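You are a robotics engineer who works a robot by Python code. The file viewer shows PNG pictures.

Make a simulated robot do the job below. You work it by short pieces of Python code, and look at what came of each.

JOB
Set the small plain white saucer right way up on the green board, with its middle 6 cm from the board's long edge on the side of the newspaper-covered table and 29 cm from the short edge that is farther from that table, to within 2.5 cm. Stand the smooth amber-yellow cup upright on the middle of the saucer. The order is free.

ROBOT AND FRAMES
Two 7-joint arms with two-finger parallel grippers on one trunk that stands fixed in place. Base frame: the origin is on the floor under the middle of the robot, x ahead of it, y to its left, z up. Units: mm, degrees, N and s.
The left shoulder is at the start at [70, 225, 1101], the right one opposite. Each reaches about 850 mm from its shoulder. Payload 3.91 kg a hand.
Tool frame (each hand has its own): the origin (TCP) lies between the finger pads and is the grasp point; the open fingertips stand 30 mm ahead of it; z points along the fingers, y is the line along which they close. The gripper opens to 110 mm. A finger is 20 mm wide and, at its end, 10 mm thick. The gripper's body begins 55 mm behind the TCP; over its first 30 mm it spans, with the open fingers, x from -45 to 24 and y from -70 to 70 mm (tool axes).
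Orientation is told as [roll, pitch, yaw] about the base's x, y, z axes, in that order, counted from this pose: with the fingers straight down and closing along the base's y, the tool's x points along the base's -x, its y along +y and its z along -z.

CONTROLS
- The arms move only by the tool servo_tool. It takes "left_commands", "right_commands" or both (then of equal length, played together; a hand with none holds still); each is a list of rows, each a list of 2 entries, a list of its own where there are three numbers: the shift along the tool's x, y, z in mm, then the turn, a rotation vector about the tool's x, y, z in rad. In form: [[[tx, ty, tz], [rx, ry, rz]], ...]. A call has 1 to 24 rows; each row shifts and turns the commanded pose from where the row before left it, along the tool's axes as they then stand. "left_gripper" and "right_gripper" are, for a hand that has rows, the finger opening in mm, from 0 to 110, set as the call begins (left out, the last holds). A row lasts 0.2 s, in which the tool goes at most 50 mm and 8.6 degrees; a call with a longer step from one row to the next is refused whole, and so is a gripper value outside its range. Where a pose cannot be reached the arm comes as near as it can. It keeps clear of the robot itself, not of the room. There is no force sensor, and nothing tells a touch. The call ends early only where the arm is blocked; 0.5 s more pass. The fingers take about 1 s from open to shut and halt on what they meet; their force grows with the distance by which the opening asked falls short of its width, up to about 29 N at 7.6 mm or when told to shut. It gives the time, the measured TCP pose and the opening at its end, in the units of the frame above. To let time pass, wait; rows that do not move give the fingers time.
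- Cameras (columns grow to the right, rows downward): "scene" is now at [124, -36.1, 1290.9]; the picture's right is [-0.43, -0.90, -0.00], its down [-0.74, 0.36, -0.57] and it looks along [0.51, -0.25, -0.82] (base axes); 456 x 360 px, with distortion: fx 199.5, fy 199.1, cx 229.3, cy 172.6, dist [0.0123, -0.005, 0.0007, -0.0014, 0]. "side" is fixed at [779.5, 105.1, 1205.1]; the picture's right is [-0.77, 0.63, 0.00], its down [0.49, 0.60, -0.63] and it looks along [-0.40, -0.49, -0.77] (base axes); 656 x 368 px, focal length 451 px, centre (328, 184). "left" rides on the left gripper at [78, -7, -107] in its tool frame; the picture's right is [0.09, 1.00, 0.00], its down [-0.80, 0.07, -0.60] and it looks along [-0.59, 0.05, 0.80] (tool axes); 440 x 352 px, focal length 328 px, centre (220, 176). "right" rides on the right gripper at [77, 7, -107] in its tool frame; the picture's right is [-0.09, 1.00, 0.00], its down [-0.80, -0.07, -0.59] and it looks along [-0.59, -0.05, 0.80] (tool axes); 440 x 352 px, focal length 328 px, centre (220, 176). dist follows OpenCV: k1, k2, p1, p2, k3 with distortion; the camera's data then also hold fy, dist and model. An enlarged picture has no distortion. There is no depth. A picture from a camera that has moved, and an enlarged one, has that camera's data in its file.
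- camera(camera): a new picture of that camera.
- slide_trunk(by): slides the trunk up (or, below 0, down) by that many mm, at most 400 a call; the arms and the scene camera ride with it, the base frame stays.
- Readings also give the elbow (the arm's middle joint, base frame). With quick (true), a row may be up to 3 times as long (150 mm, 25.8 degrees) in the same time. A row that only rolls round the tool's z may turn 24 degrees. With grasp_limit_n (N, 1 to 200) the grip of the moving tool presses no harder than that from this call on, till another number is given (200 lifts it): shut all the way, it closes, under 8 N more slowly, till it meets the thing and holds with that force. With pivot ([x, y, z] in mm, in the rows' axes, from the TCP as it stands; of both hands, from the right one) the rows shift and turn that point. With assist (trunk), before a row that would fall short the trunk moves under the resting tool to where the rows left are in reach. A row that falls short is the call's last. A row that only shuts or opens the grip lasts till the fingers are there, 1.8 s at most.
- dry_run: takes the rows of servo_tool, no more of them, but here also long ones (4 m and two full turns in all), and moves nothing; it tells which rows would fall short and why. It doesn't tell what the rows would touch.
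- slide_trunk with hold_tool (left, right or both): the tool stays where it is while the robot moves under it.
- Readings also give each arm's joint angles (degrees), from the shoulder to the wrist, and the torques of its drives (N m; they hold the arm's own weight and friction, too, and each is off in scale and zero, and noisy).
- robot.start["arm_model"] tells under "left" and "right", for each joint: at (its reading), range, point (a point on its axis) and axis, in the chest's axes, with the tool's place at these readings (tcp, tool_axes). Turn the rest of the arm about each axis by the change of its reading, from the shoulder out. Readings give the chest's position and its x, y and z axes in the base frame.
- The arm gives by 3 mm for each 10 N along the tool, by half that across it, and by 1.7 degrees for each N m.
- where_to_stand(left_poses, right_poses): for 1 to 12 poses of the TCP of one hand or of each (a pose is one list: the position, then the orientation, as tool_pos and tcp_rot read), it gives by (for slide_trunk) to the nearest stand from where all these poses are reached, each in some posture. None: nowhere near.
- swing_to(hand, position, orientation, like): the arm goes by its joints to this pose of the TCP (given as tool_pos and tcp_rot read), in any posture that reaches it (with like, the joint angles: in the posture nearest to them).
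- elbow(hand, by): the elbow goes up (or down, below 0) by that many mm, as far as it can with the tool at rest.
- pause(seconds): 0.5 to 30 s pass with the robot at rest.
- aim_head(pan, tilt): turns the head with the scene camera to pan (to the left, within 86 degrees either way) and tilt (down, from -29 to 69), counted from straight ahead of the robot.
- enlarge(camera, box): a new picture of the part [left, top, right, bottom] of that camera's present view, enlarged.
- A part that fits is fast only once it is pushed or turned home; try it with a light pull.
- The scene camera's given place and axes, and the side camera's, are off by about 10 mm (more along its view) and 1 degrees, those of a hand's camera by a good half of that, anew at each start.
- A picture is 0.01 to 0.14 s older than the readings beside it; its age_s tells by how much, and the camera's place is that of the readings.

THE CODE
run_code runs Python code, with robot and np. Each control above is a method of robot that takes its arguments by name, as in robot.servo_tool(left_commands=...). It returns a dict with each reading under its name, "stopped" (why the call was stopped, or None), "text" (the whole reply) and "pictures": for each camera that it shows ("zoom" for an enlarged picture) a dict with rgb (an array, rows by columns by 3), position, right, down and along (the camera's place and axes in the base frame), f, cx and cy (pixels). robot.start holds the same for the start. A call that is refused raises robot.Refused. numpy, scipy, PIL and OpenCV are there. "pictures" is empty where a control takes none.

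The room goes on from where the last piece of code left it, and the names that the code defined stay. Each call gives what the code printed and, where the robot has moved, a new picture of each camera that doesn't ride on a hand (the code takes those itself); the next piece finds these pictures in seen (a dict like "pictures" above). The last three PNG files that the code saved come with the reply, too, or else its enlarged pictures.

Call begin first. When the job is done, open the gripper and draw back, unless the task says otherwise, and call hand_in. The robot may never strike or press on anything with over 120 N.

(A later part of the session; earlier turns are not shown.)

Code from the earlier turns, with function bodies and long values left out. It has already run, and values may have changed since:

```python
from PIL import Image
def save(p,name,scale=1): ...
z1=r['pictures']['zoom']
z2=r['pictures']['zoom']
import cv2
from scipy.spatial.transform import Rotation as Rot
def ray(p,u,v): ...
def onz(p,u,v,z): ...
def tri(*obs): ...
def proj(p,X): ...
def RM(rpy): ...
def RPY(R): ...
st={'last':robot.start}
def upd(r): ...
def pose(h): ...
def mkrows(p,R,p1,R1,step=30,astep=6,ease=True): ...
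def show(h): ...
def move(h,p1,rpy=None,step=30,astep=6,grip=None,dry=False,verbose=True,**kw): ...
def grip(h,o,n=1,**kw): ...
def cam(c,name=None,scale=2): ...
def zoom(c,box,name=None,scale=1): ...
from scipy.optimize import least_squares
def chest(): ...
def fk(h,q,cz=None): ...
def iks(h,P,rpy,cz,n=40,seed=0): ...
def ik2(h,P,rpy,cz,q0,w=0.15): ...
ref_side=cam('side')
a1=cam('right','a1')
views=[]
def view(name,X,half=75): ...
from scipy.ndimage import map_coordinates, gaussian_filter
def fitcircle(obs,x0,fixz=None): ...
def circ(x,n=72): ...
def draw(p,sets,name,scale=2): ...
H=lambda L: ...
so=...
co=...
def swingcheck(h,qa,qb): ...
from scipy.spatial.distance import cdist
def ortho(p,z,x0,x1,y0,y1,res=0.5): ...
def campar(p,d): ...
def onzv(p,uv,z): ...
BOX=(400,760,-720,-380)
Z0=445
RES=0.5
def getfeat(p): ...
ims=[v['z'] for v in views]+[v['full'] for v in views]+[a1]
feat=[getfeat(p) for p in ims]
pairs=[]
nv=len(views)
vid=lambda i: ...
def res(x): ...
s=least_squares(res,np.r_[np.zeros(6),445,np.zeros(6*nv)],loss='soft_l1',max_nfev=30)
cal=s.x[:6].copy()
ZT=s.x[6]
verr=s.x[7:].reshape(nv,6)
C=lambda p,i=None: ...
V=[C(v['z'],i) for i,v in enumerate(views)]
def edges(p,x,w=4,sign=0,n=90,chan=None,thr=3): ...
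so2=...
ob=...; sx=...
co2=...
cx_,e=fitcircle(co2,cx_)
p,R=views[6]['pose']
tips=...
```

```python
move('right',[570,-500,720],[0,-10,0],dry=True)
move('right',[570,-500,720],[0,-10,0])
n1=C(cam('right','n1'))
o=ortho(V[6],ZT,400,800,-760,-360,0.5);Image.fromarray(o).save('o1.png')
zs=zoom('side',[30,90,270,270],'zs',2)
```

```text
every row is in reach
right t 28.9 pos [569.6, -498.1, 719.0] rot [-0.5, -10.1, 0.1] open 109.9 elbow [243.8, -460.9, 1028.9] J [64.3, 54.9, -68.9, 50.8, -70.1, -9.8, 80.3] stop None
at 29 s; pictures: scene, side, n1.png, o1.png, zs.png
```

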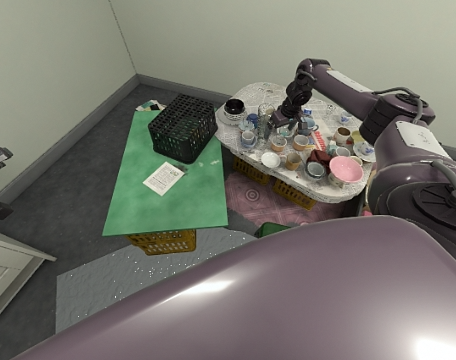

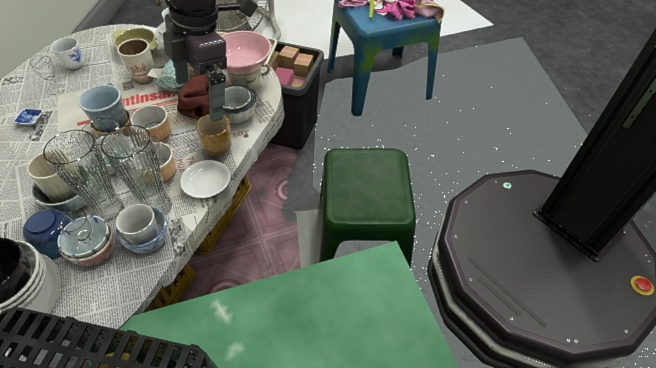

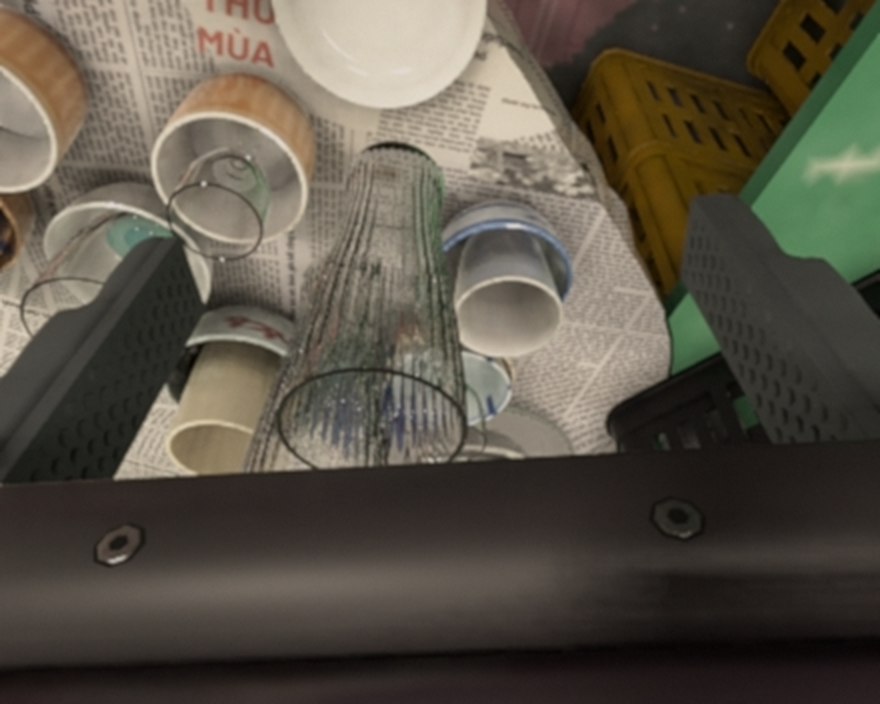

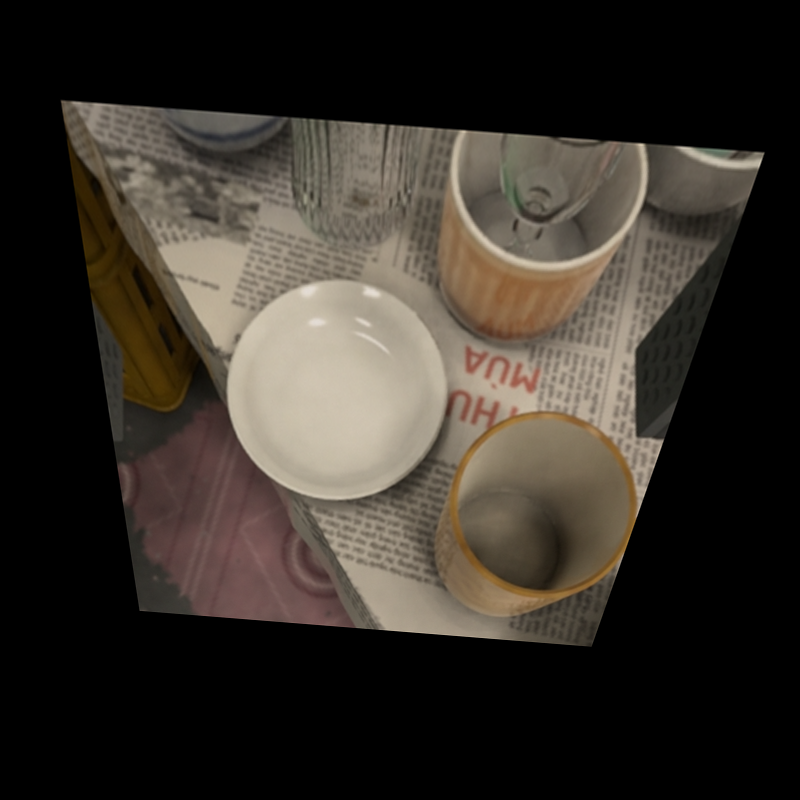

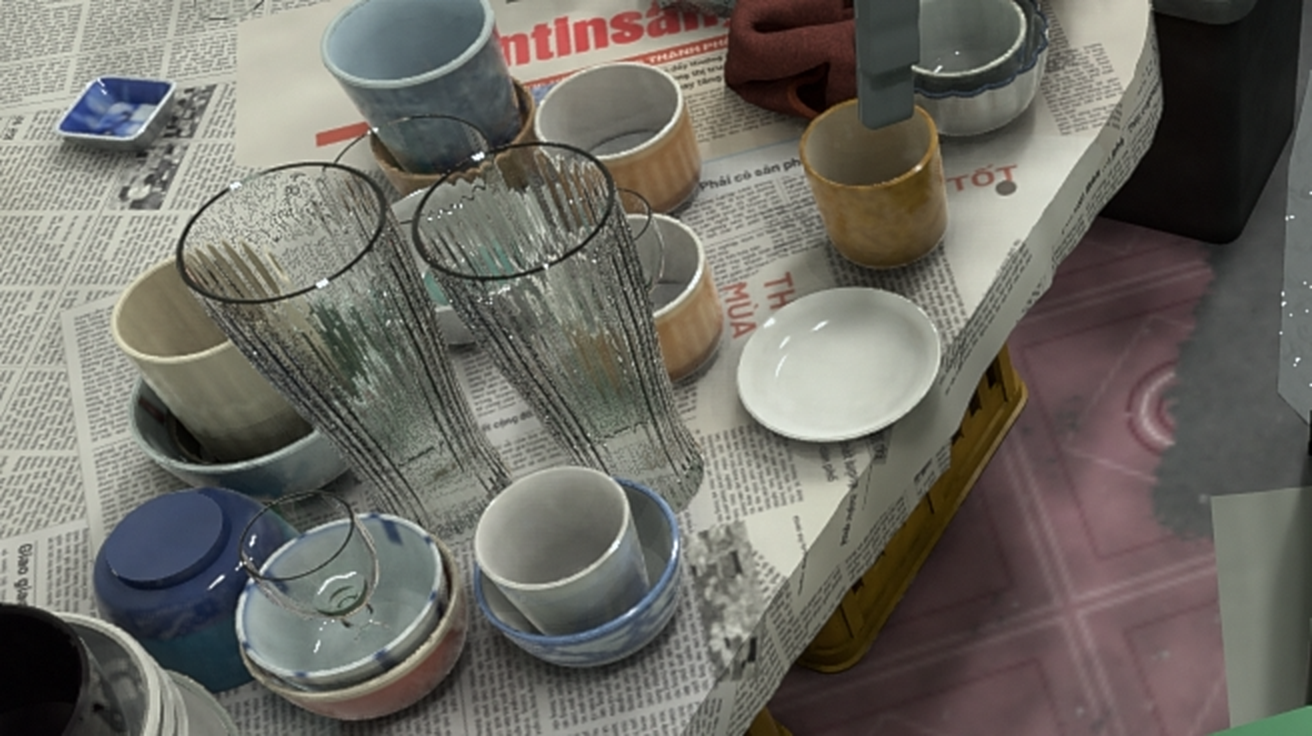

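```python
move('right',[480,-330,730],[0,0,0],dry=True)
move('right',[480,-330,730],[0,0,0])
b1=C(cam('right','b1'))
move('right',[370,-230,700],[0,0,0],dry=True)
move('right',[370,-230,700],[0,0,0])
b2=C(cam('right','b2'))
```

```text
every row is in reach
right t 31.2 pos [480.4, -333.1, 733.1] rot [0.1, -0.2, -0.1] open 109.9 elbow [234.7, -474.7, 1054.2] J [74.5, 58.9, -88.0, 90.2, -78.4, -8.1, 120.5] stop None
every row is in reach
right t 33.8 pos [370.3, -229.6, 697.9] rot [0.1, -0.2, -0.1] open 109.9 elbow [234.1, -468.9, 1034.5] J [67.8, 58.1, -93.2, 114.3, -73.9, -19.7, 143.9] stop None
at 34 s; pictures: scene, side, b1.png, b2.png
```

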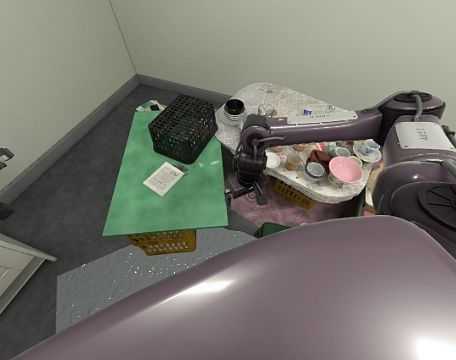

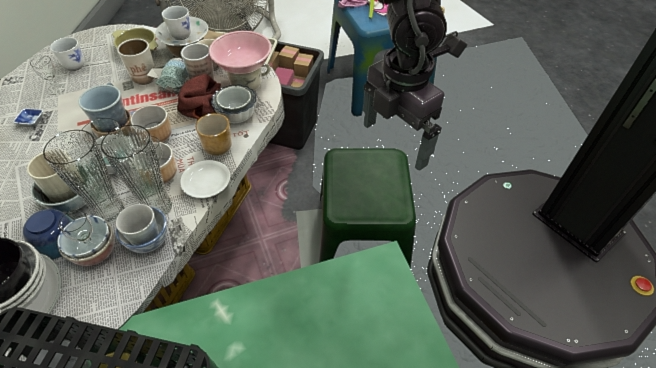

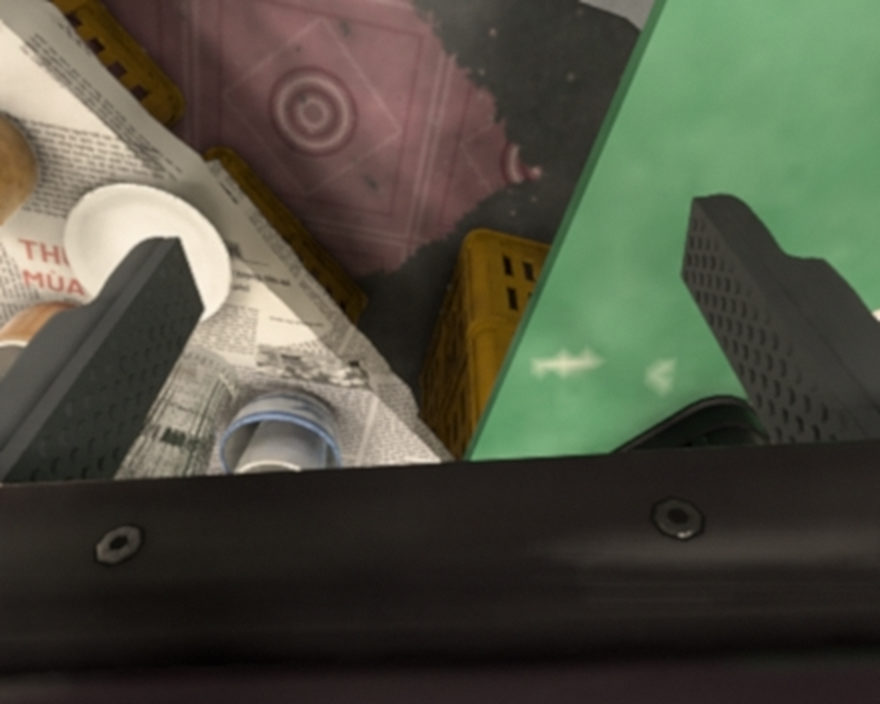

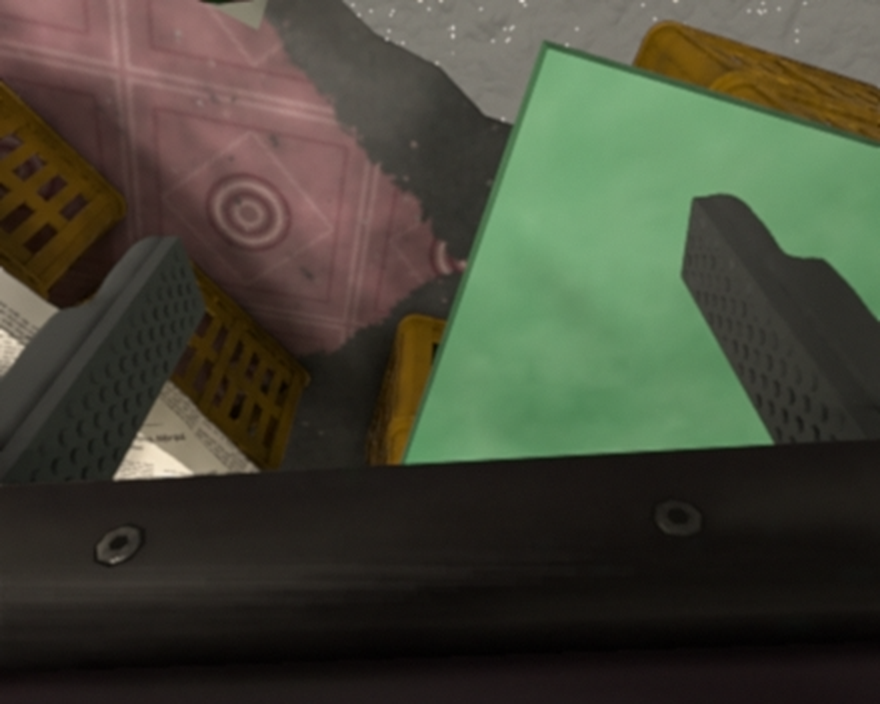

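```python
move('right',[390,-80,680],[0,5,0],dry=True)
move('right',[390,-80,680],[0,5,0])
b3=C(cam('right','b3'))
move('right',[590,-170,680],[0,0,0],dry=True)
move('right',[590,-170,680],[0,0,0])
b4=C(cam('right','b4'))
```

```text
every row is in reach
right t 35.8 pos [389.0, -77.3, 682.3] rot [-0.1, 5.3, 0.2] open 109.9 elbow [334.8, -338.3, 1024.9] J [73.7, 26.4, -100.7, 97.1, -75.8, -11.9, 160.0] stop None
every row is in reach
right t 38.5 pos [593.0, -172.2, 676.2] rot [-0.3, 0.1, 0.0] open 109.9 elbow [353.9, -297.6, 1039.7] J [78.3, 18.1, -103.5, 50.8, -69.9, 1.7, 124.4] stop None
at 39 s; pictures: scene, side, b3.png, b4.png
```

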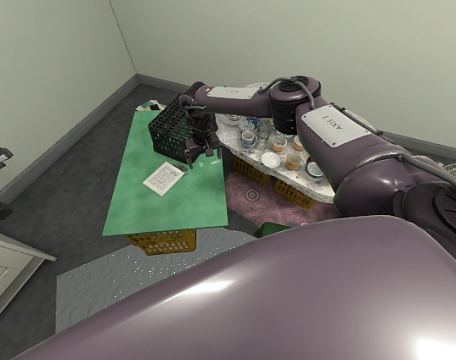

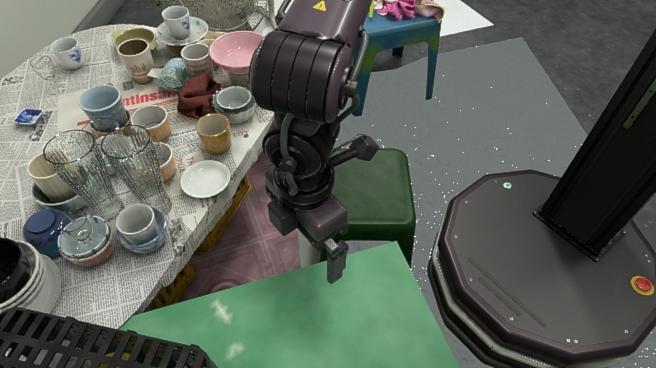

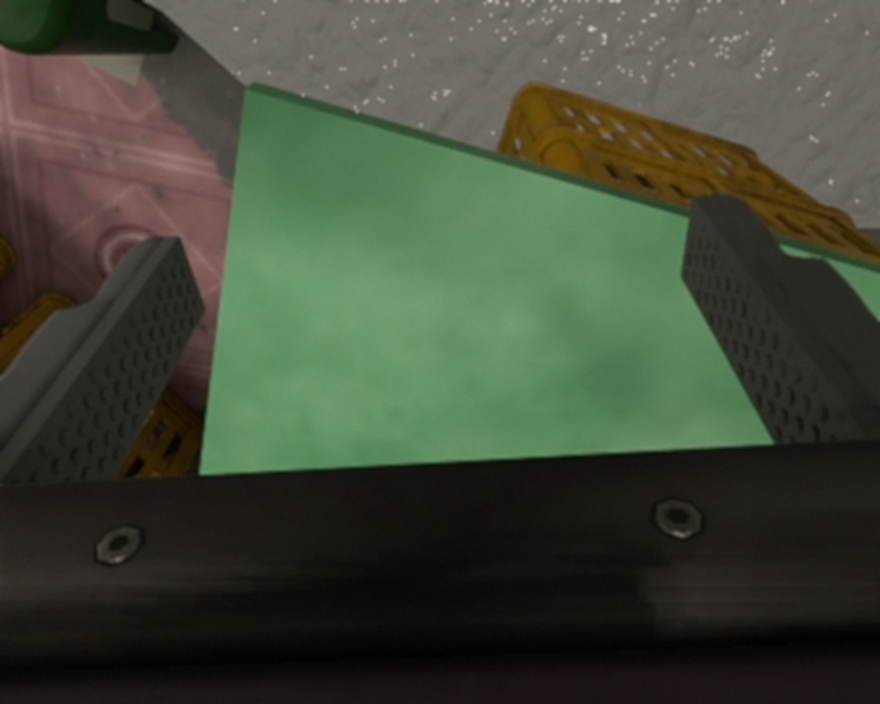

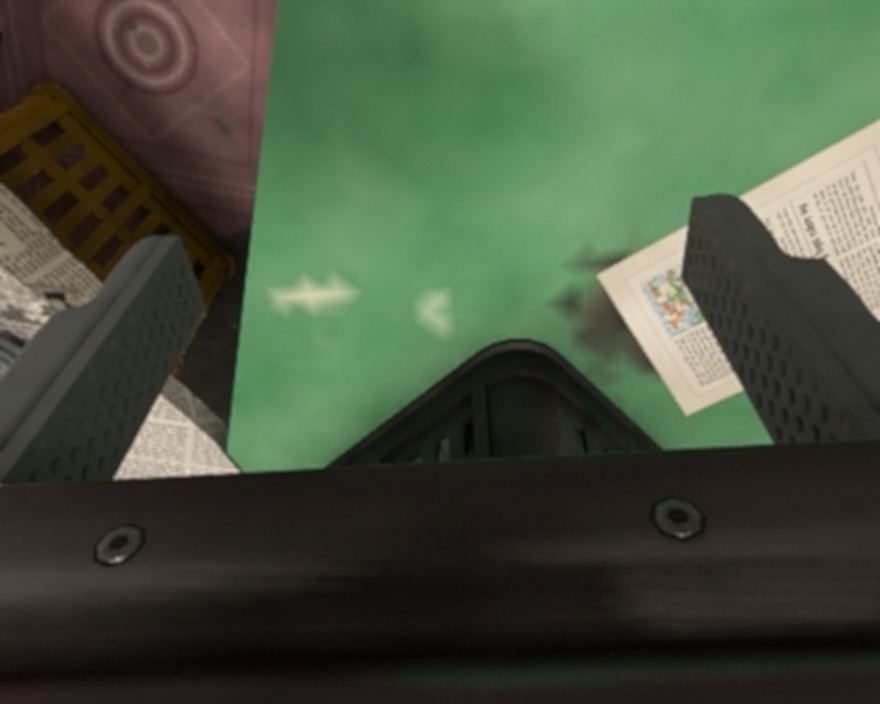

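```python
A,e=tri((b2,547/2,49/2),(b3,246/2,91/2));print('corner',A,e)
M1,e=tri((b1,566/2,363/2),(b4,313/2,295/2),(C(views[2]['full']),815/2,183/2));print('mark1',M1,e)
M2,e=tri((b1,660/2,376/2),(b4,435/2,311/2));print('mark2',M2,e)
L=[(b1,H([(666,0),(566,243),(470,460)])),(b2,H([(547,49),(478,250),(407,463)])),(b3,H([(246,91),(224,280),(199,474)])),(b4,H([(278,0),(252,225),(226,450)]))]
Sx=[(b2,H([(547,49),(720,99),(879,146)])),(b3,H([(246,91),(470,155),(685,216),(879,271)]))]
def fb(x):
    a=np.radians(x[3]);u=np.array([np.cos(a),np.sin(a)]);n=np.array([-u[1],u[0]])
    return np.array([(onz(p,*uv,x[2])[:2]-x[:2])@n for p,P in L for uv in P]+[(onz(p,*uv,x[2])[:2]-x[:2])@u for p,P in Sx for uv in P])
s=least_squares(fb,[380,-170,440,-20]);print(s.x,s.fun)
BD=s.x;a=np.radians(BD[3]);bu=np.array([np.cos(a),np.sin(a)]);bn=np.array([-bu[1],bu[0]])
G=BD[:2]+290*bu+60*bn;print('goal',G)
print('crate corner',onz(b4,520/2,339/2,BD[2]),onz(b4,330/2,466/2,BD[2]))
for n,(u,v) in dict(nearR=(336,294),nearL=(100,312),farL=(160,78)).items(): print(n,onz(z2,u,v,BD[2]))
draw(b4,[circ([G[0],G[1],BD[2],51.5])],'d1')
```

```text
corner [ 377.51 -175.78  447.63] [0.64 0.64]
mark1 [ 713.76 -258.65  448.68] [0.98 0.23 1.06]
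mark2 [ 730.93 -188.64  449.53] [1.05 1.05]
[ 376.46 -175.69  449.12  -20.19] [-1.05  1.32 -0.68 -0.15 -0.37  0.81  0.73  0.79 -0.72  0.23 -0.15 -0.76  0.13 -0.67 -0.99  1.3   0.81  0.08 -0.65]
goal [ 669.34 -219.46]
crate corner [ 754.07 -138.39  449.12] [ 856.07 -274.9   449.12]
nearR [ 402.73 -161.1   449.12]
nearL [592.89 331.31 449.12]
farL [1357.46   58.59  449.12]
at 39 s; pictures: d1.png
```

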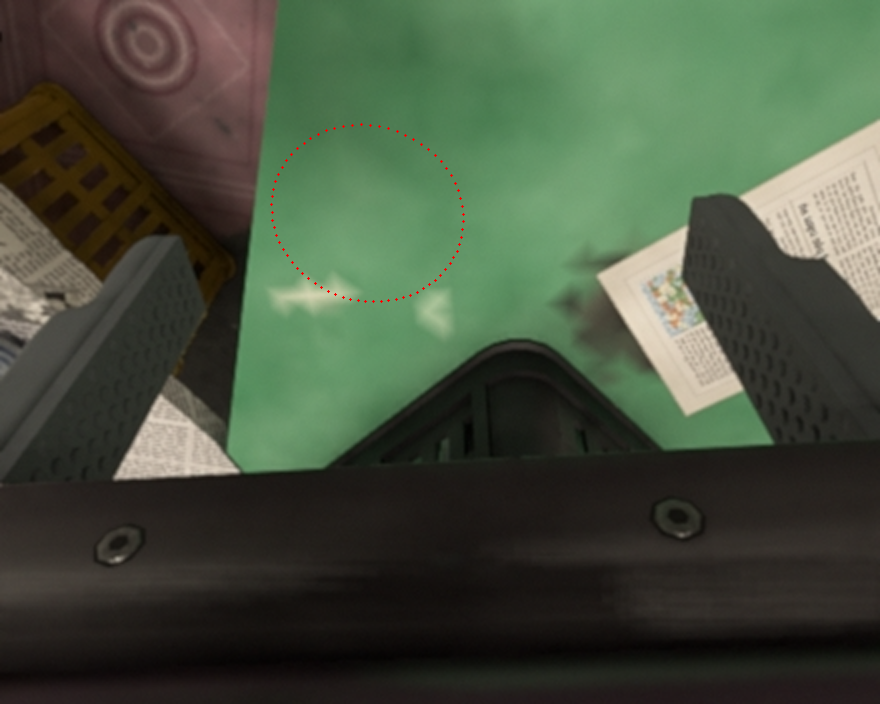

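```python
ZB=448.5
dot=onz(V[5],32/2,159/2,ZT);print(dot,onz(V[4],60/2,342/2,ZT))
sob=H([(737,375),(941,348),(850,287),(830,441)])
def fs(d):
    zs_=campar(zs,d);sd=campar(ref_side,d);z1_=campar(z1,d)
    o=[(proj(zs_,dot)[0]-np.array([1006,187])/2)/1.0]
    o+=[[np.linalg.norm(onz(zs_,u,v,sx[2])[:2]-sx[:2])-sx[3] for u,v in sob]]
    o+=[[np.linalg.norm(onz(z1_,u,v,cx_[2])[:2]-cx_[:2])-cx_[3] for u,v in H([(590,257),(747,245),(672,199),(665,307)])]]
    o+=[proj(sd,[BD[0],BD[1],ZB])[0]-[397,241],proj(sd,M1)[0]-[222,311],proj(sd,M2)[0]-[234.5,350.5],d[:3]/15,d[3:]/1.2]
    return np.concatenate(o)
s=least_squares(fs,np.zeros(6));scal=s.x;print(scal,s.fun)
CS=lambda p: campar(p,scal)
gl,e=fitcircle([(n1,H([(278,418),(365,369),(467,425),(320,380),(430,385)])),(CS(zs),H([(412,225),(615,195),(525,143),(500,279)]))],[705,-535,620,45]);print('glass',gl,e)
wg,e=fitcircle([(n1,H([(167,212),(263,225),(210,184),(220,260)])),(V[1],H([(140,650),(213,605),(284,655)]))],[668,-612,540,22]);print('wine',wg,e)
rk,e=fitcircle([(n1,H([(151,165),(310,190),(225,112),(235,245)])),(V[1],H([(98,580),(215,490),(338,580)]))],[668,-612,500,42]);print('ramekin',rk,e)
qnow=np.array(st['last']['right_joint angles'])
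for cz in [1000,950,900,850]:
  for P,rpy in [([588,-528,480],[0,-15,0]),([588,-528,620],[0,-15,0]),([662,-219,480],[0,-15,0]),([662,-219,620],[0,-15,0]),([523,-608,510],[0,-15,-30])]:
    o=[]
    for q0 in [qnow,np.array([40,40,0,60,-40,-60,30.])]:
        q,e,pts=ik2('right',np.array(P),rpy,cz,q0,w=0.05); o.append(f"{q.round(0)} e{e:.0f} ez{pts[3][2]:.0f}")
    print(cz,P,' | '.join(o))
zg=zoom('side',[230,90,420,300],'zg',2)
```

```text
[ 452.77 -600.7   447.54] [ 452.9  -600.63  447.54]
[-0.24  1.12 11.72 -0.25 -0.11 -1.18] [ 0.62 -0.02  0.01 -0.25 -0.28 -0.05 -0.05  0.9   0.8   0.78 -0.24  0.39  0.31  0.77  0.17 -0.6  -0.02  0.07  0.78 -0.21 -0.09 -0.98]
glass [ 704.99 -535.69  639.5    40.1 ] 0.5677661441831559
wine [ 664.38 -614.97  537.8    23.01] 0.31440433892471065
ramekin [ 664.59 -614.97  502.61   40.7 ] 0.17846244723725835
1000 [588, -528, 480] [  63.   34. -127.   17.  -27.   34.  107.] e0 ez871 | [ 41.  21.  34.  26.  -3. -59. -37.] e0 ez800
1000 [588, -528, 620] [ 75.  55. -91.  46. -60.   5.  83.] e0 ez951 | [ 37.  23.  33.  53. -45. -81.   5.] e0 ez791
1000 [662, -219, 480] [  66.    7. -106.   18.  -46.    5.  108.] e0 ez870 | [ 43.   9. -20.  32. -28. -53.  37.] e0 ez794
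1000 [662, -219, 620] [ 77.  26. -90.  52. -64. -12. 113.] e0 ez935 | [ 40.   7.  -2.  58. -49. -80.  47.] e0 ez783
1000 [523, -608, 510] [ 55.  51. -74.  29. -50.  -1.  95.] e0 ez885 | [ 28.  32.  25.  40. -32. -60.  24.] e0 ez786
950 [588, -528, 480] [ 66.  43. -94.  28. -49.  13.  80.] e0 ez853 | [ 36.  26.  24.  38. -34. -64.  -1.] e0 ez744
950 [588, -528, 620] [ 85.  58. -98.  52. -64.   7.  86.] e0 ez930 | [ 39.  19.  38.  60. -41. -91.  -1.] e0 ez742
950 [662, -219, 480] [ 58.  18. -60.  35. -56. -31.  85.] e0 ez805 | [ 43.  13. -22.  43. -43. -58.  53.] e0 ez747
950 [662, -219, 620] [  87.   28. -100.   58.  -66.   -4.  121.] e0 ez930 | [ 40.   2.   6.  66. -43. -91.  37.] e0 ez730
950 [523, -608, 510] [ 56.  59. -71.  42. -56.  -5.  98.] e0 ez861 | [ 26.  32.  29.  49. -41. -68.  31.] e0 ez734
900 [588, -528, 480] [ 69.  51. -87.  39. -56.   5.  79.] e0 ez827 | [ 35.  26.  27.  46. -43. -72.   7.] e0 ez693
900 [588, -528, 620] [  95.   59. -105.   55.  -67.    9.   88.] e0 ez909 | [ 40.  17.  33.  69.  -4. -99. -33.] e0 ez692
900 [662, -219, 480] [ 66.  23. -72.  45. -63. -24. 100.] e0 ez789 | [ 42.  12. -13.  51. -50. -68.  55.] e0 ez693
900 [662, -219, 620] [  96.   28. -107.   62.  -68.    3.  125.] e0 ez920 | [ 40.   1.  -6.  73.  24. -99. -18.] e0 ez682
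900 [523, -608, 510] [ 66.  65. -80.  51. -60.  -4. 104.] e0 ez843 | [ 28.  29.  37.  57. -43. -79.  29.] e0 ez679
850 [588, -528, 480] [ 77.  56. -93.  48. -60.   5.  84.] e0 ez807 | [ 37.  23.  34.  54. -45. -83.   4.] e0 ez641
850 [588, -528, 620] [ 105.   59. -113.   56.  -71.   12.   89.] e0 ez887 | [  44.   19.   29.   71.    4. -105.  -38.] e0 ez657
850 [662, -219, 480] [ 79.  27. -92.  53. -65. -10. 115.] e0 ez795 | [ 40.   6.  -0.  60. -49. -82.  46.] e0 ez632
850 [662, -219, 620] [ 104.   28. -113.   64.  -69.    9.  128.] e0 ez908 | [  44.    2.   -7.   75.   21. -105.  -15.] e0 ez646
850 [523, -608, 510] [ 77.  69. -89.  56. -64.  -2. 108.] e0 ez821 | [ 31.  25.  42.  65. -39. -89.  21.] e0 ez629
at 39 s; pictures: zg.png
```

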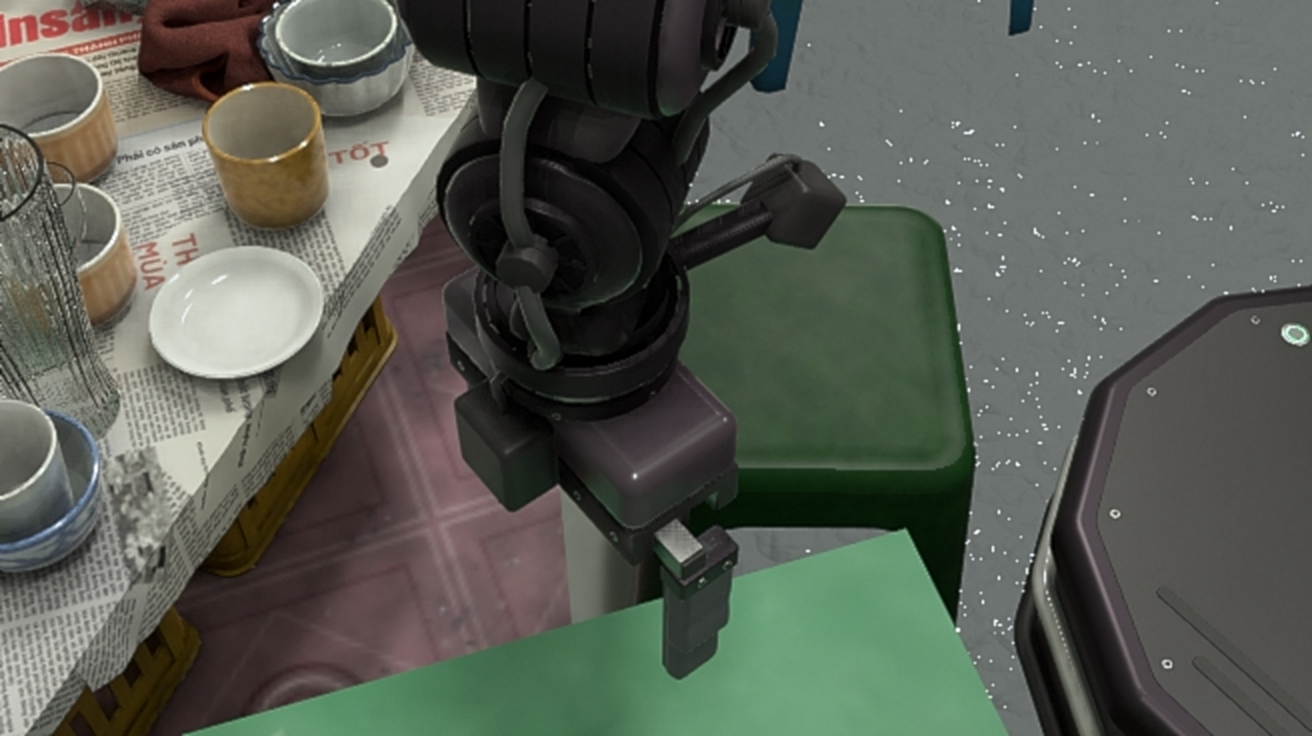

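```python
move('right',[540,-330,680],[0,-12,0])
r=upd(robot.slide_trunk(by=-180,hold_tool='right'));show('right');print(r['chest position'],r['left_tool_pos'])
RG=[0,-12,0];zt=RM(RG)[:,2]
cS=np.array([sx[0],sx[1],464.5]);PG=cS-19.5*zt;print(PG)
move('right',[550,-528,640],RG,dry=True)
```

```text
right t 40.8 pos [536.1, -330.2, 680.0] rot [0.2, -11.9, 0.0] open 109.9 elbow [253.8, -458.6, 1063.7] J [79.2, 54.5, -105.8, 83.9, -54.2, -9.4, 118.2] stop None
right t 44.0 pos [535.7, -330.0, 681.2] rot [0.2, -12.0, 0.0] open 109.9 elbow [233.0, -475.2, 944.4] J [99.1, 60.3, -98.9, 94.7, -78.6, -2.2, 124.2] stop None
[2.2, -0.2, 922.5] [569.8, 345.1, 748.3]
[ 591.11 -528.29  483.57]
every row is in reach
at 44 s; pictures: scene, side
```

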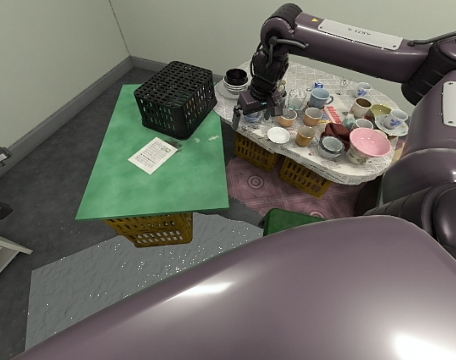

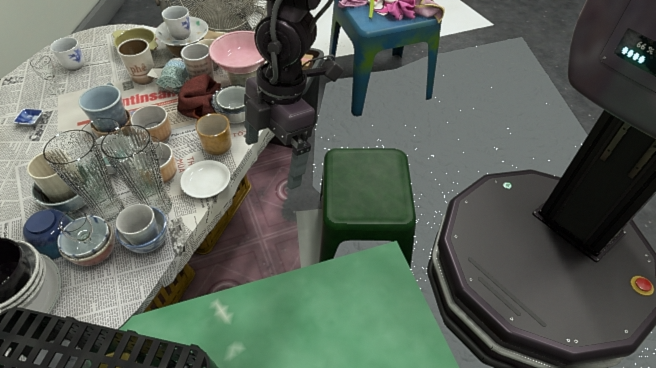

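```python
move('right',[555,-528,640],RG)
move('right',PG-45*zt,RG,step=15)
move('right',PG-45*zt,RG,step=15)
def check(name,x0,w=5):
    p=C(cam('right')); x=x0.copy()
    for it in range(2):
        pts=edges(p,x,w,-1); x,e=fitcircle([(p,pts)],x,fixz=x0[2])
    P,R=pose('right'); print('fit',x,e,len(pts),'in tool',R.T@(x[:3]-P))
    draw(p,[circ(x0)],name); return p,x
p,x=check('d1',sx)
zg=zoom('side',[130,60,330,230],'zg',2)
```

```text
right t 46.2 pos [555.2, -527.7, 637.9] rot [0.2, -11.9, 0.0] open 109.9 elbow [221.0, -486.8, 939.0] J [99.9, 63.7, -111.6, 63.0, -68.4, 9.8, 91.2] stop None
right t 48.7 pos [583.5, -529.4, 529.0] rot [0.0, -12.2, 0.1] open 109.9 elbow [266.6, -451.0, 888.1] J [82.4, 52.2, -110.9, 45.9, -54.1, 15.0, 90.7] stop None
right t 49.3 pos [581.7, -528.2, 528.1] rot [-0.3, -12.0, -0.3] open 109.9 elbow [265.5, -452.8, 886.5] J [82.4, 52.6, -110.7, 47.0, -54.3, 13.9, 91.6] stop None
fit [ 594.94 -528.84  465.93   51.22] 0.6367951813951064 74 in tool [-0.03 -0.24 63.57]
at 49 s; pictures: scene, side, d1.png, zg.png
```

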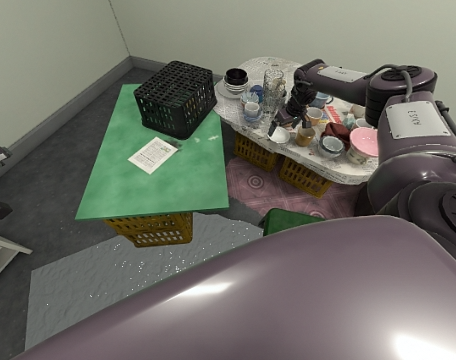

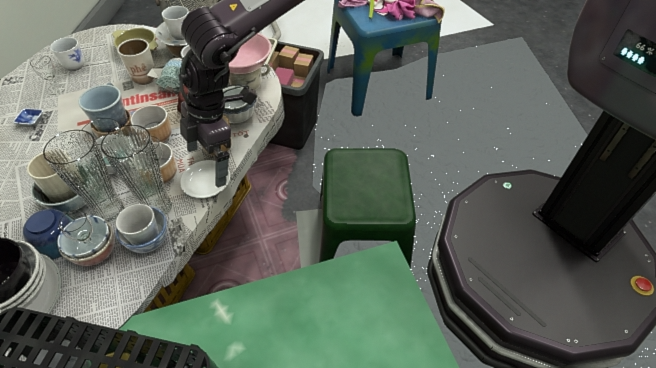

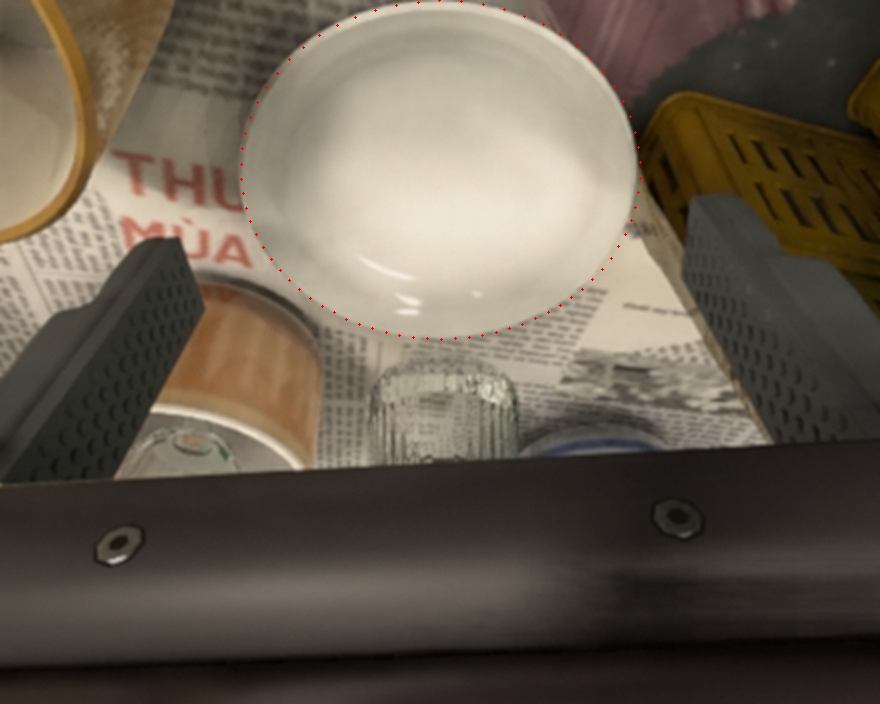

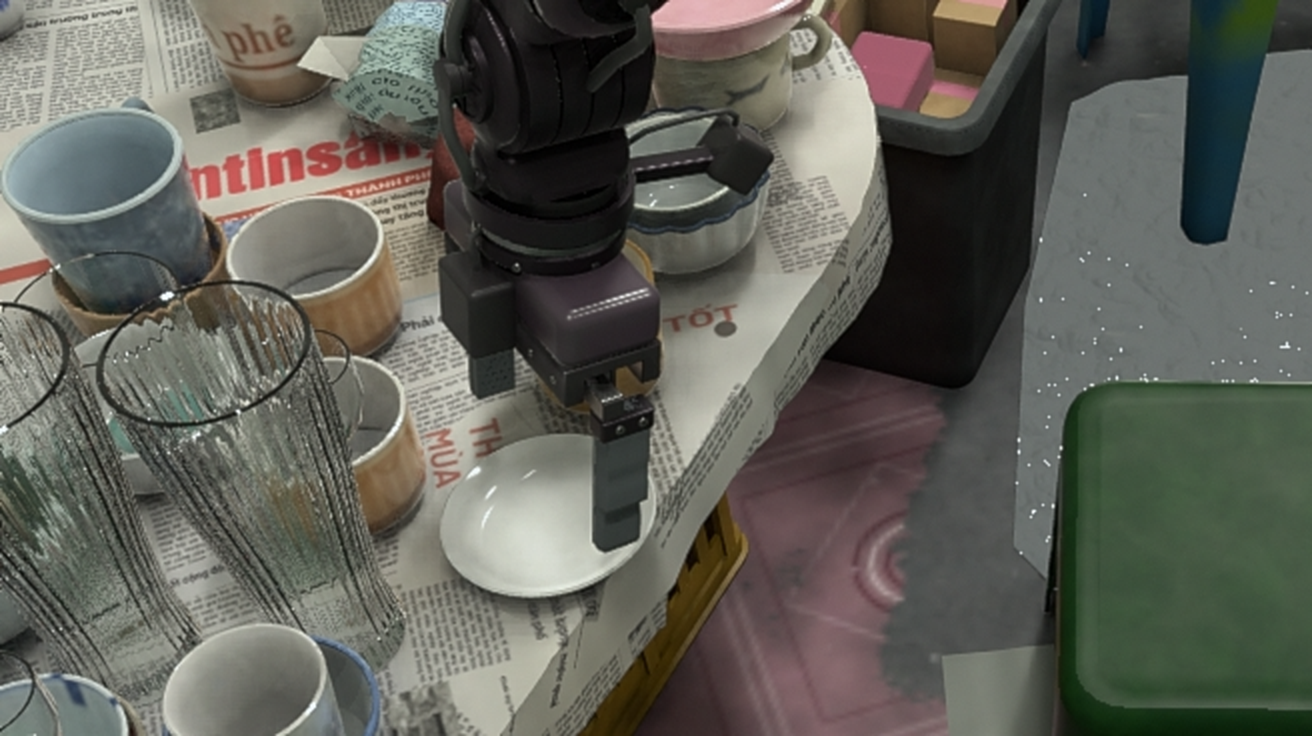

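```python
PG=np.array([595.0,-528.6,464.5])-19.5*zt
move('right',PG-18*zt,RG,step=8)
p,x=check('d1',sx)
```

```text
right t 51.1 pos [587.1, -527.3, 500.6] rot [0.1, -12.1, 0.1] open 109.9 elbow [278.0, -435.3, 867.9] J [78.0, 48.5, -110.6, 40.0, -51.2, 17.0, 90.5] stop None
fit [ 595.76 -528.5   465.93   51.78] 1.0294100676968378 74 in tool [-1.2  -1.28 35.71]
at 51 s; pictures: scene, side, d1.png
```

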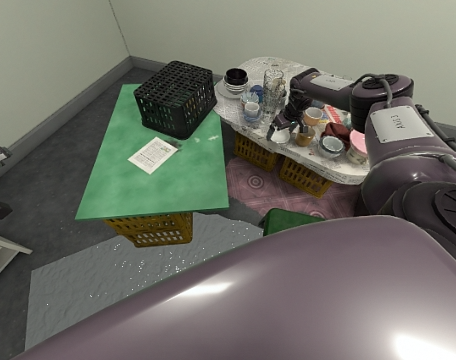

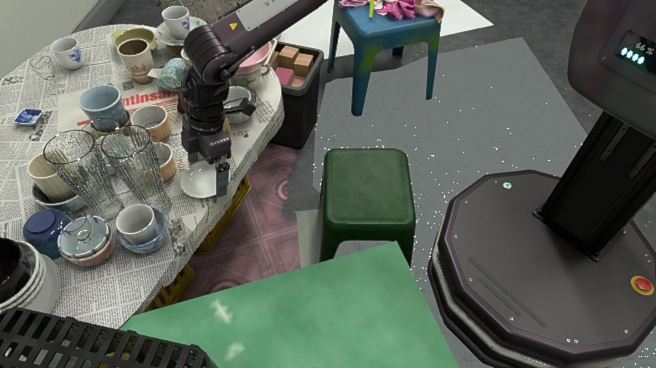

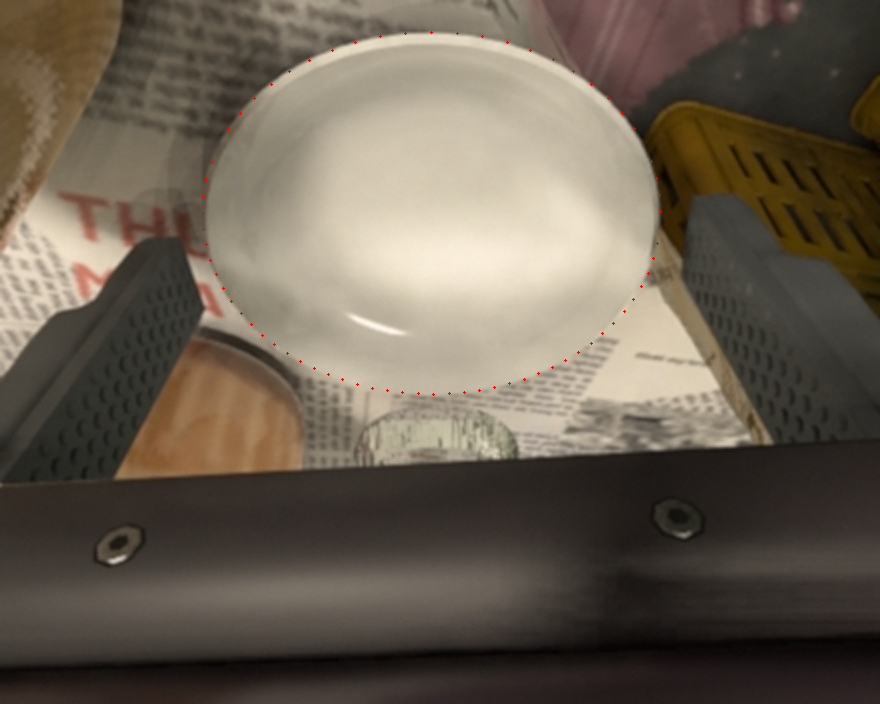

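```python
move('right',PG-17*zt,RG,step=8)
move('right',PG-7*zt,RG,step=4)
move('right',PG,RG,step=4)
p=C(cam('right'));draw(p,[circ(sx)],'d1')
zg=zoom('side',[150,120,270,220],'zg',2)
```

```text
right t 51.3 pos [587.1, -527.3, 500.6] rot [0.1, -12.1, 0.1] open 109.9 elbow [278.0, -435.3, 867.9] J [78.0, 48.5, -110.6, 40.0, -51.2, 17.0, 90.5] stop None
right t 52.7 pos [589.8, -530.6, 489.2] rot [0.1, -12.1, 0.1] open 109.9 elbow [285.5, -423.4, 860.4] J [76.2, 45.6, -111.2, 34.9, -50.1, 19.4, 89.8] stop None
right t 53.7 pos [589.7, -528.6, 484.1] rot [-0.2, -12.0, -0.2] open 109.9 elbow [288.3, -420.3, 854.1] J [75.4, 44.6, -111.2, 33.6, -49.9, 19.4, 90.3] stop None
at 54 s; pictures: scene, side, d1.png, zg.png
```

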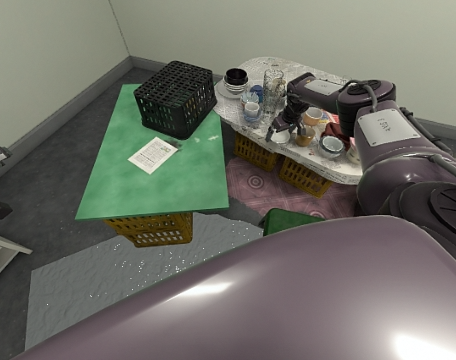

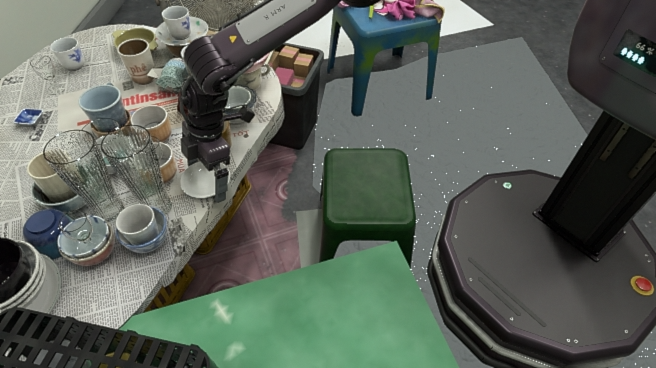

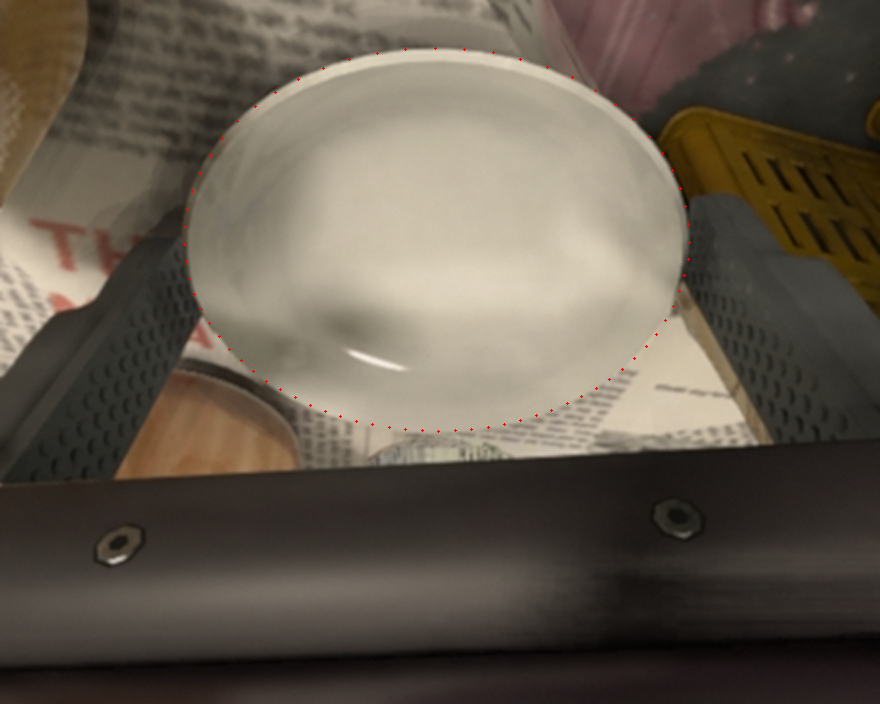

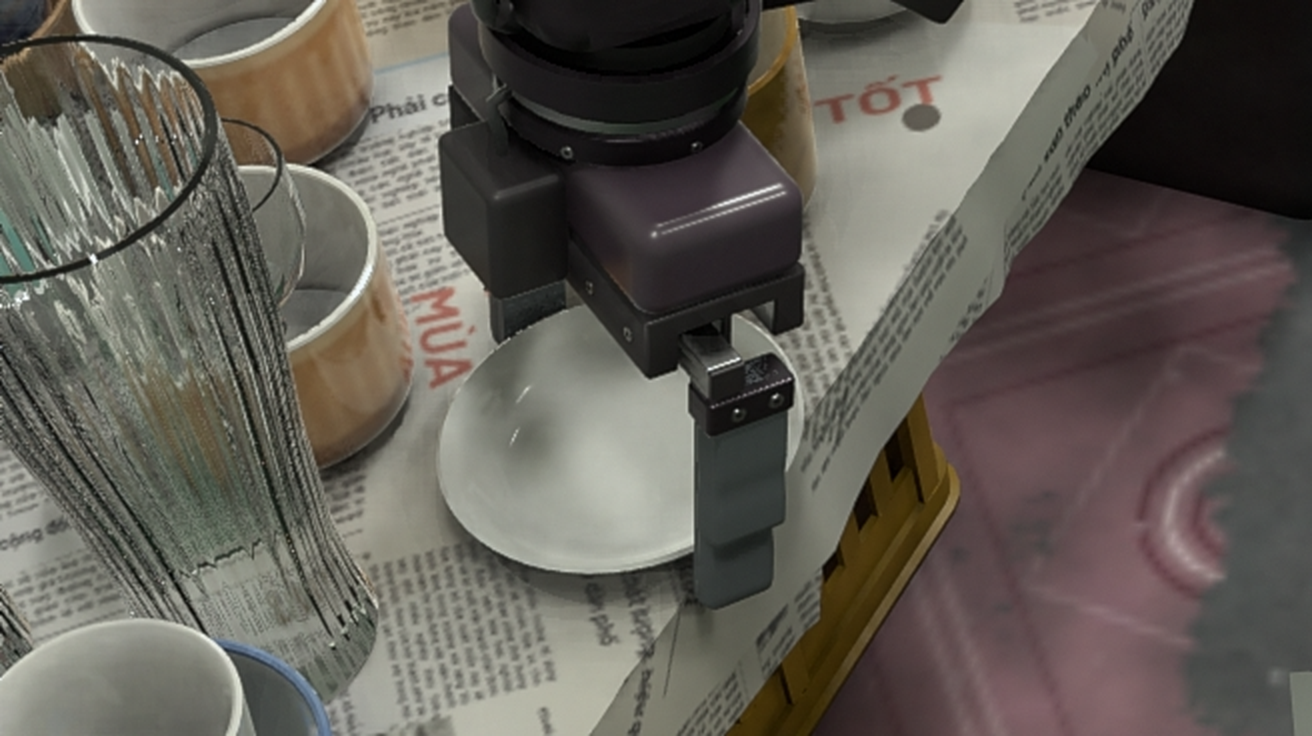

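```python
grip('right',0,grasp_limit_n=15)
upd(robot.pause(seconds=0.6));show('right')
Pg,Rg=pose('right')
g0=C(cam('right'));draw(g0,[circ(sx)],'d1')
if st['last']['right_opening']>95:
    move('right',Pg+np.array([-3,0,25]),RG,step=8)
    g1=C(cam('right','d2'))
    zg=zoom('side',[150,110,270,210],'zg',2)
```

```text
right t 54.9 pos [589.7, -528.9, 484.5] rot [-0.1, -11.7, -0.2] open 101.7 elbow [288.6, -421.8, 858.1] J [75.4, 44.3, -111.3, 33.1, -50.0, 19.8, 90.1] stop None
right t 55.5 pos [589.2, -529.0, 484.5] rot [-0.1, -11.7, -0.3] open 101.6 elbow [289.1, -425.8, 857.1] J [75.4, 44.4, -111.3, 33.4, -50.1, 19.6, 90.1] stop None
right t 57.5 pos [586.5, -528.3, 508.8] rot [-0.2, -11.7, -0.3] open 101.6 elbow [277.7, -437.9, 868.9] J [79.0, 48.8, -109.9, 40.3, -53.2, 16.2, 90.0] stop None
at 58 s; pictures: scene, side, d1.png, d2.png, zg.png
```

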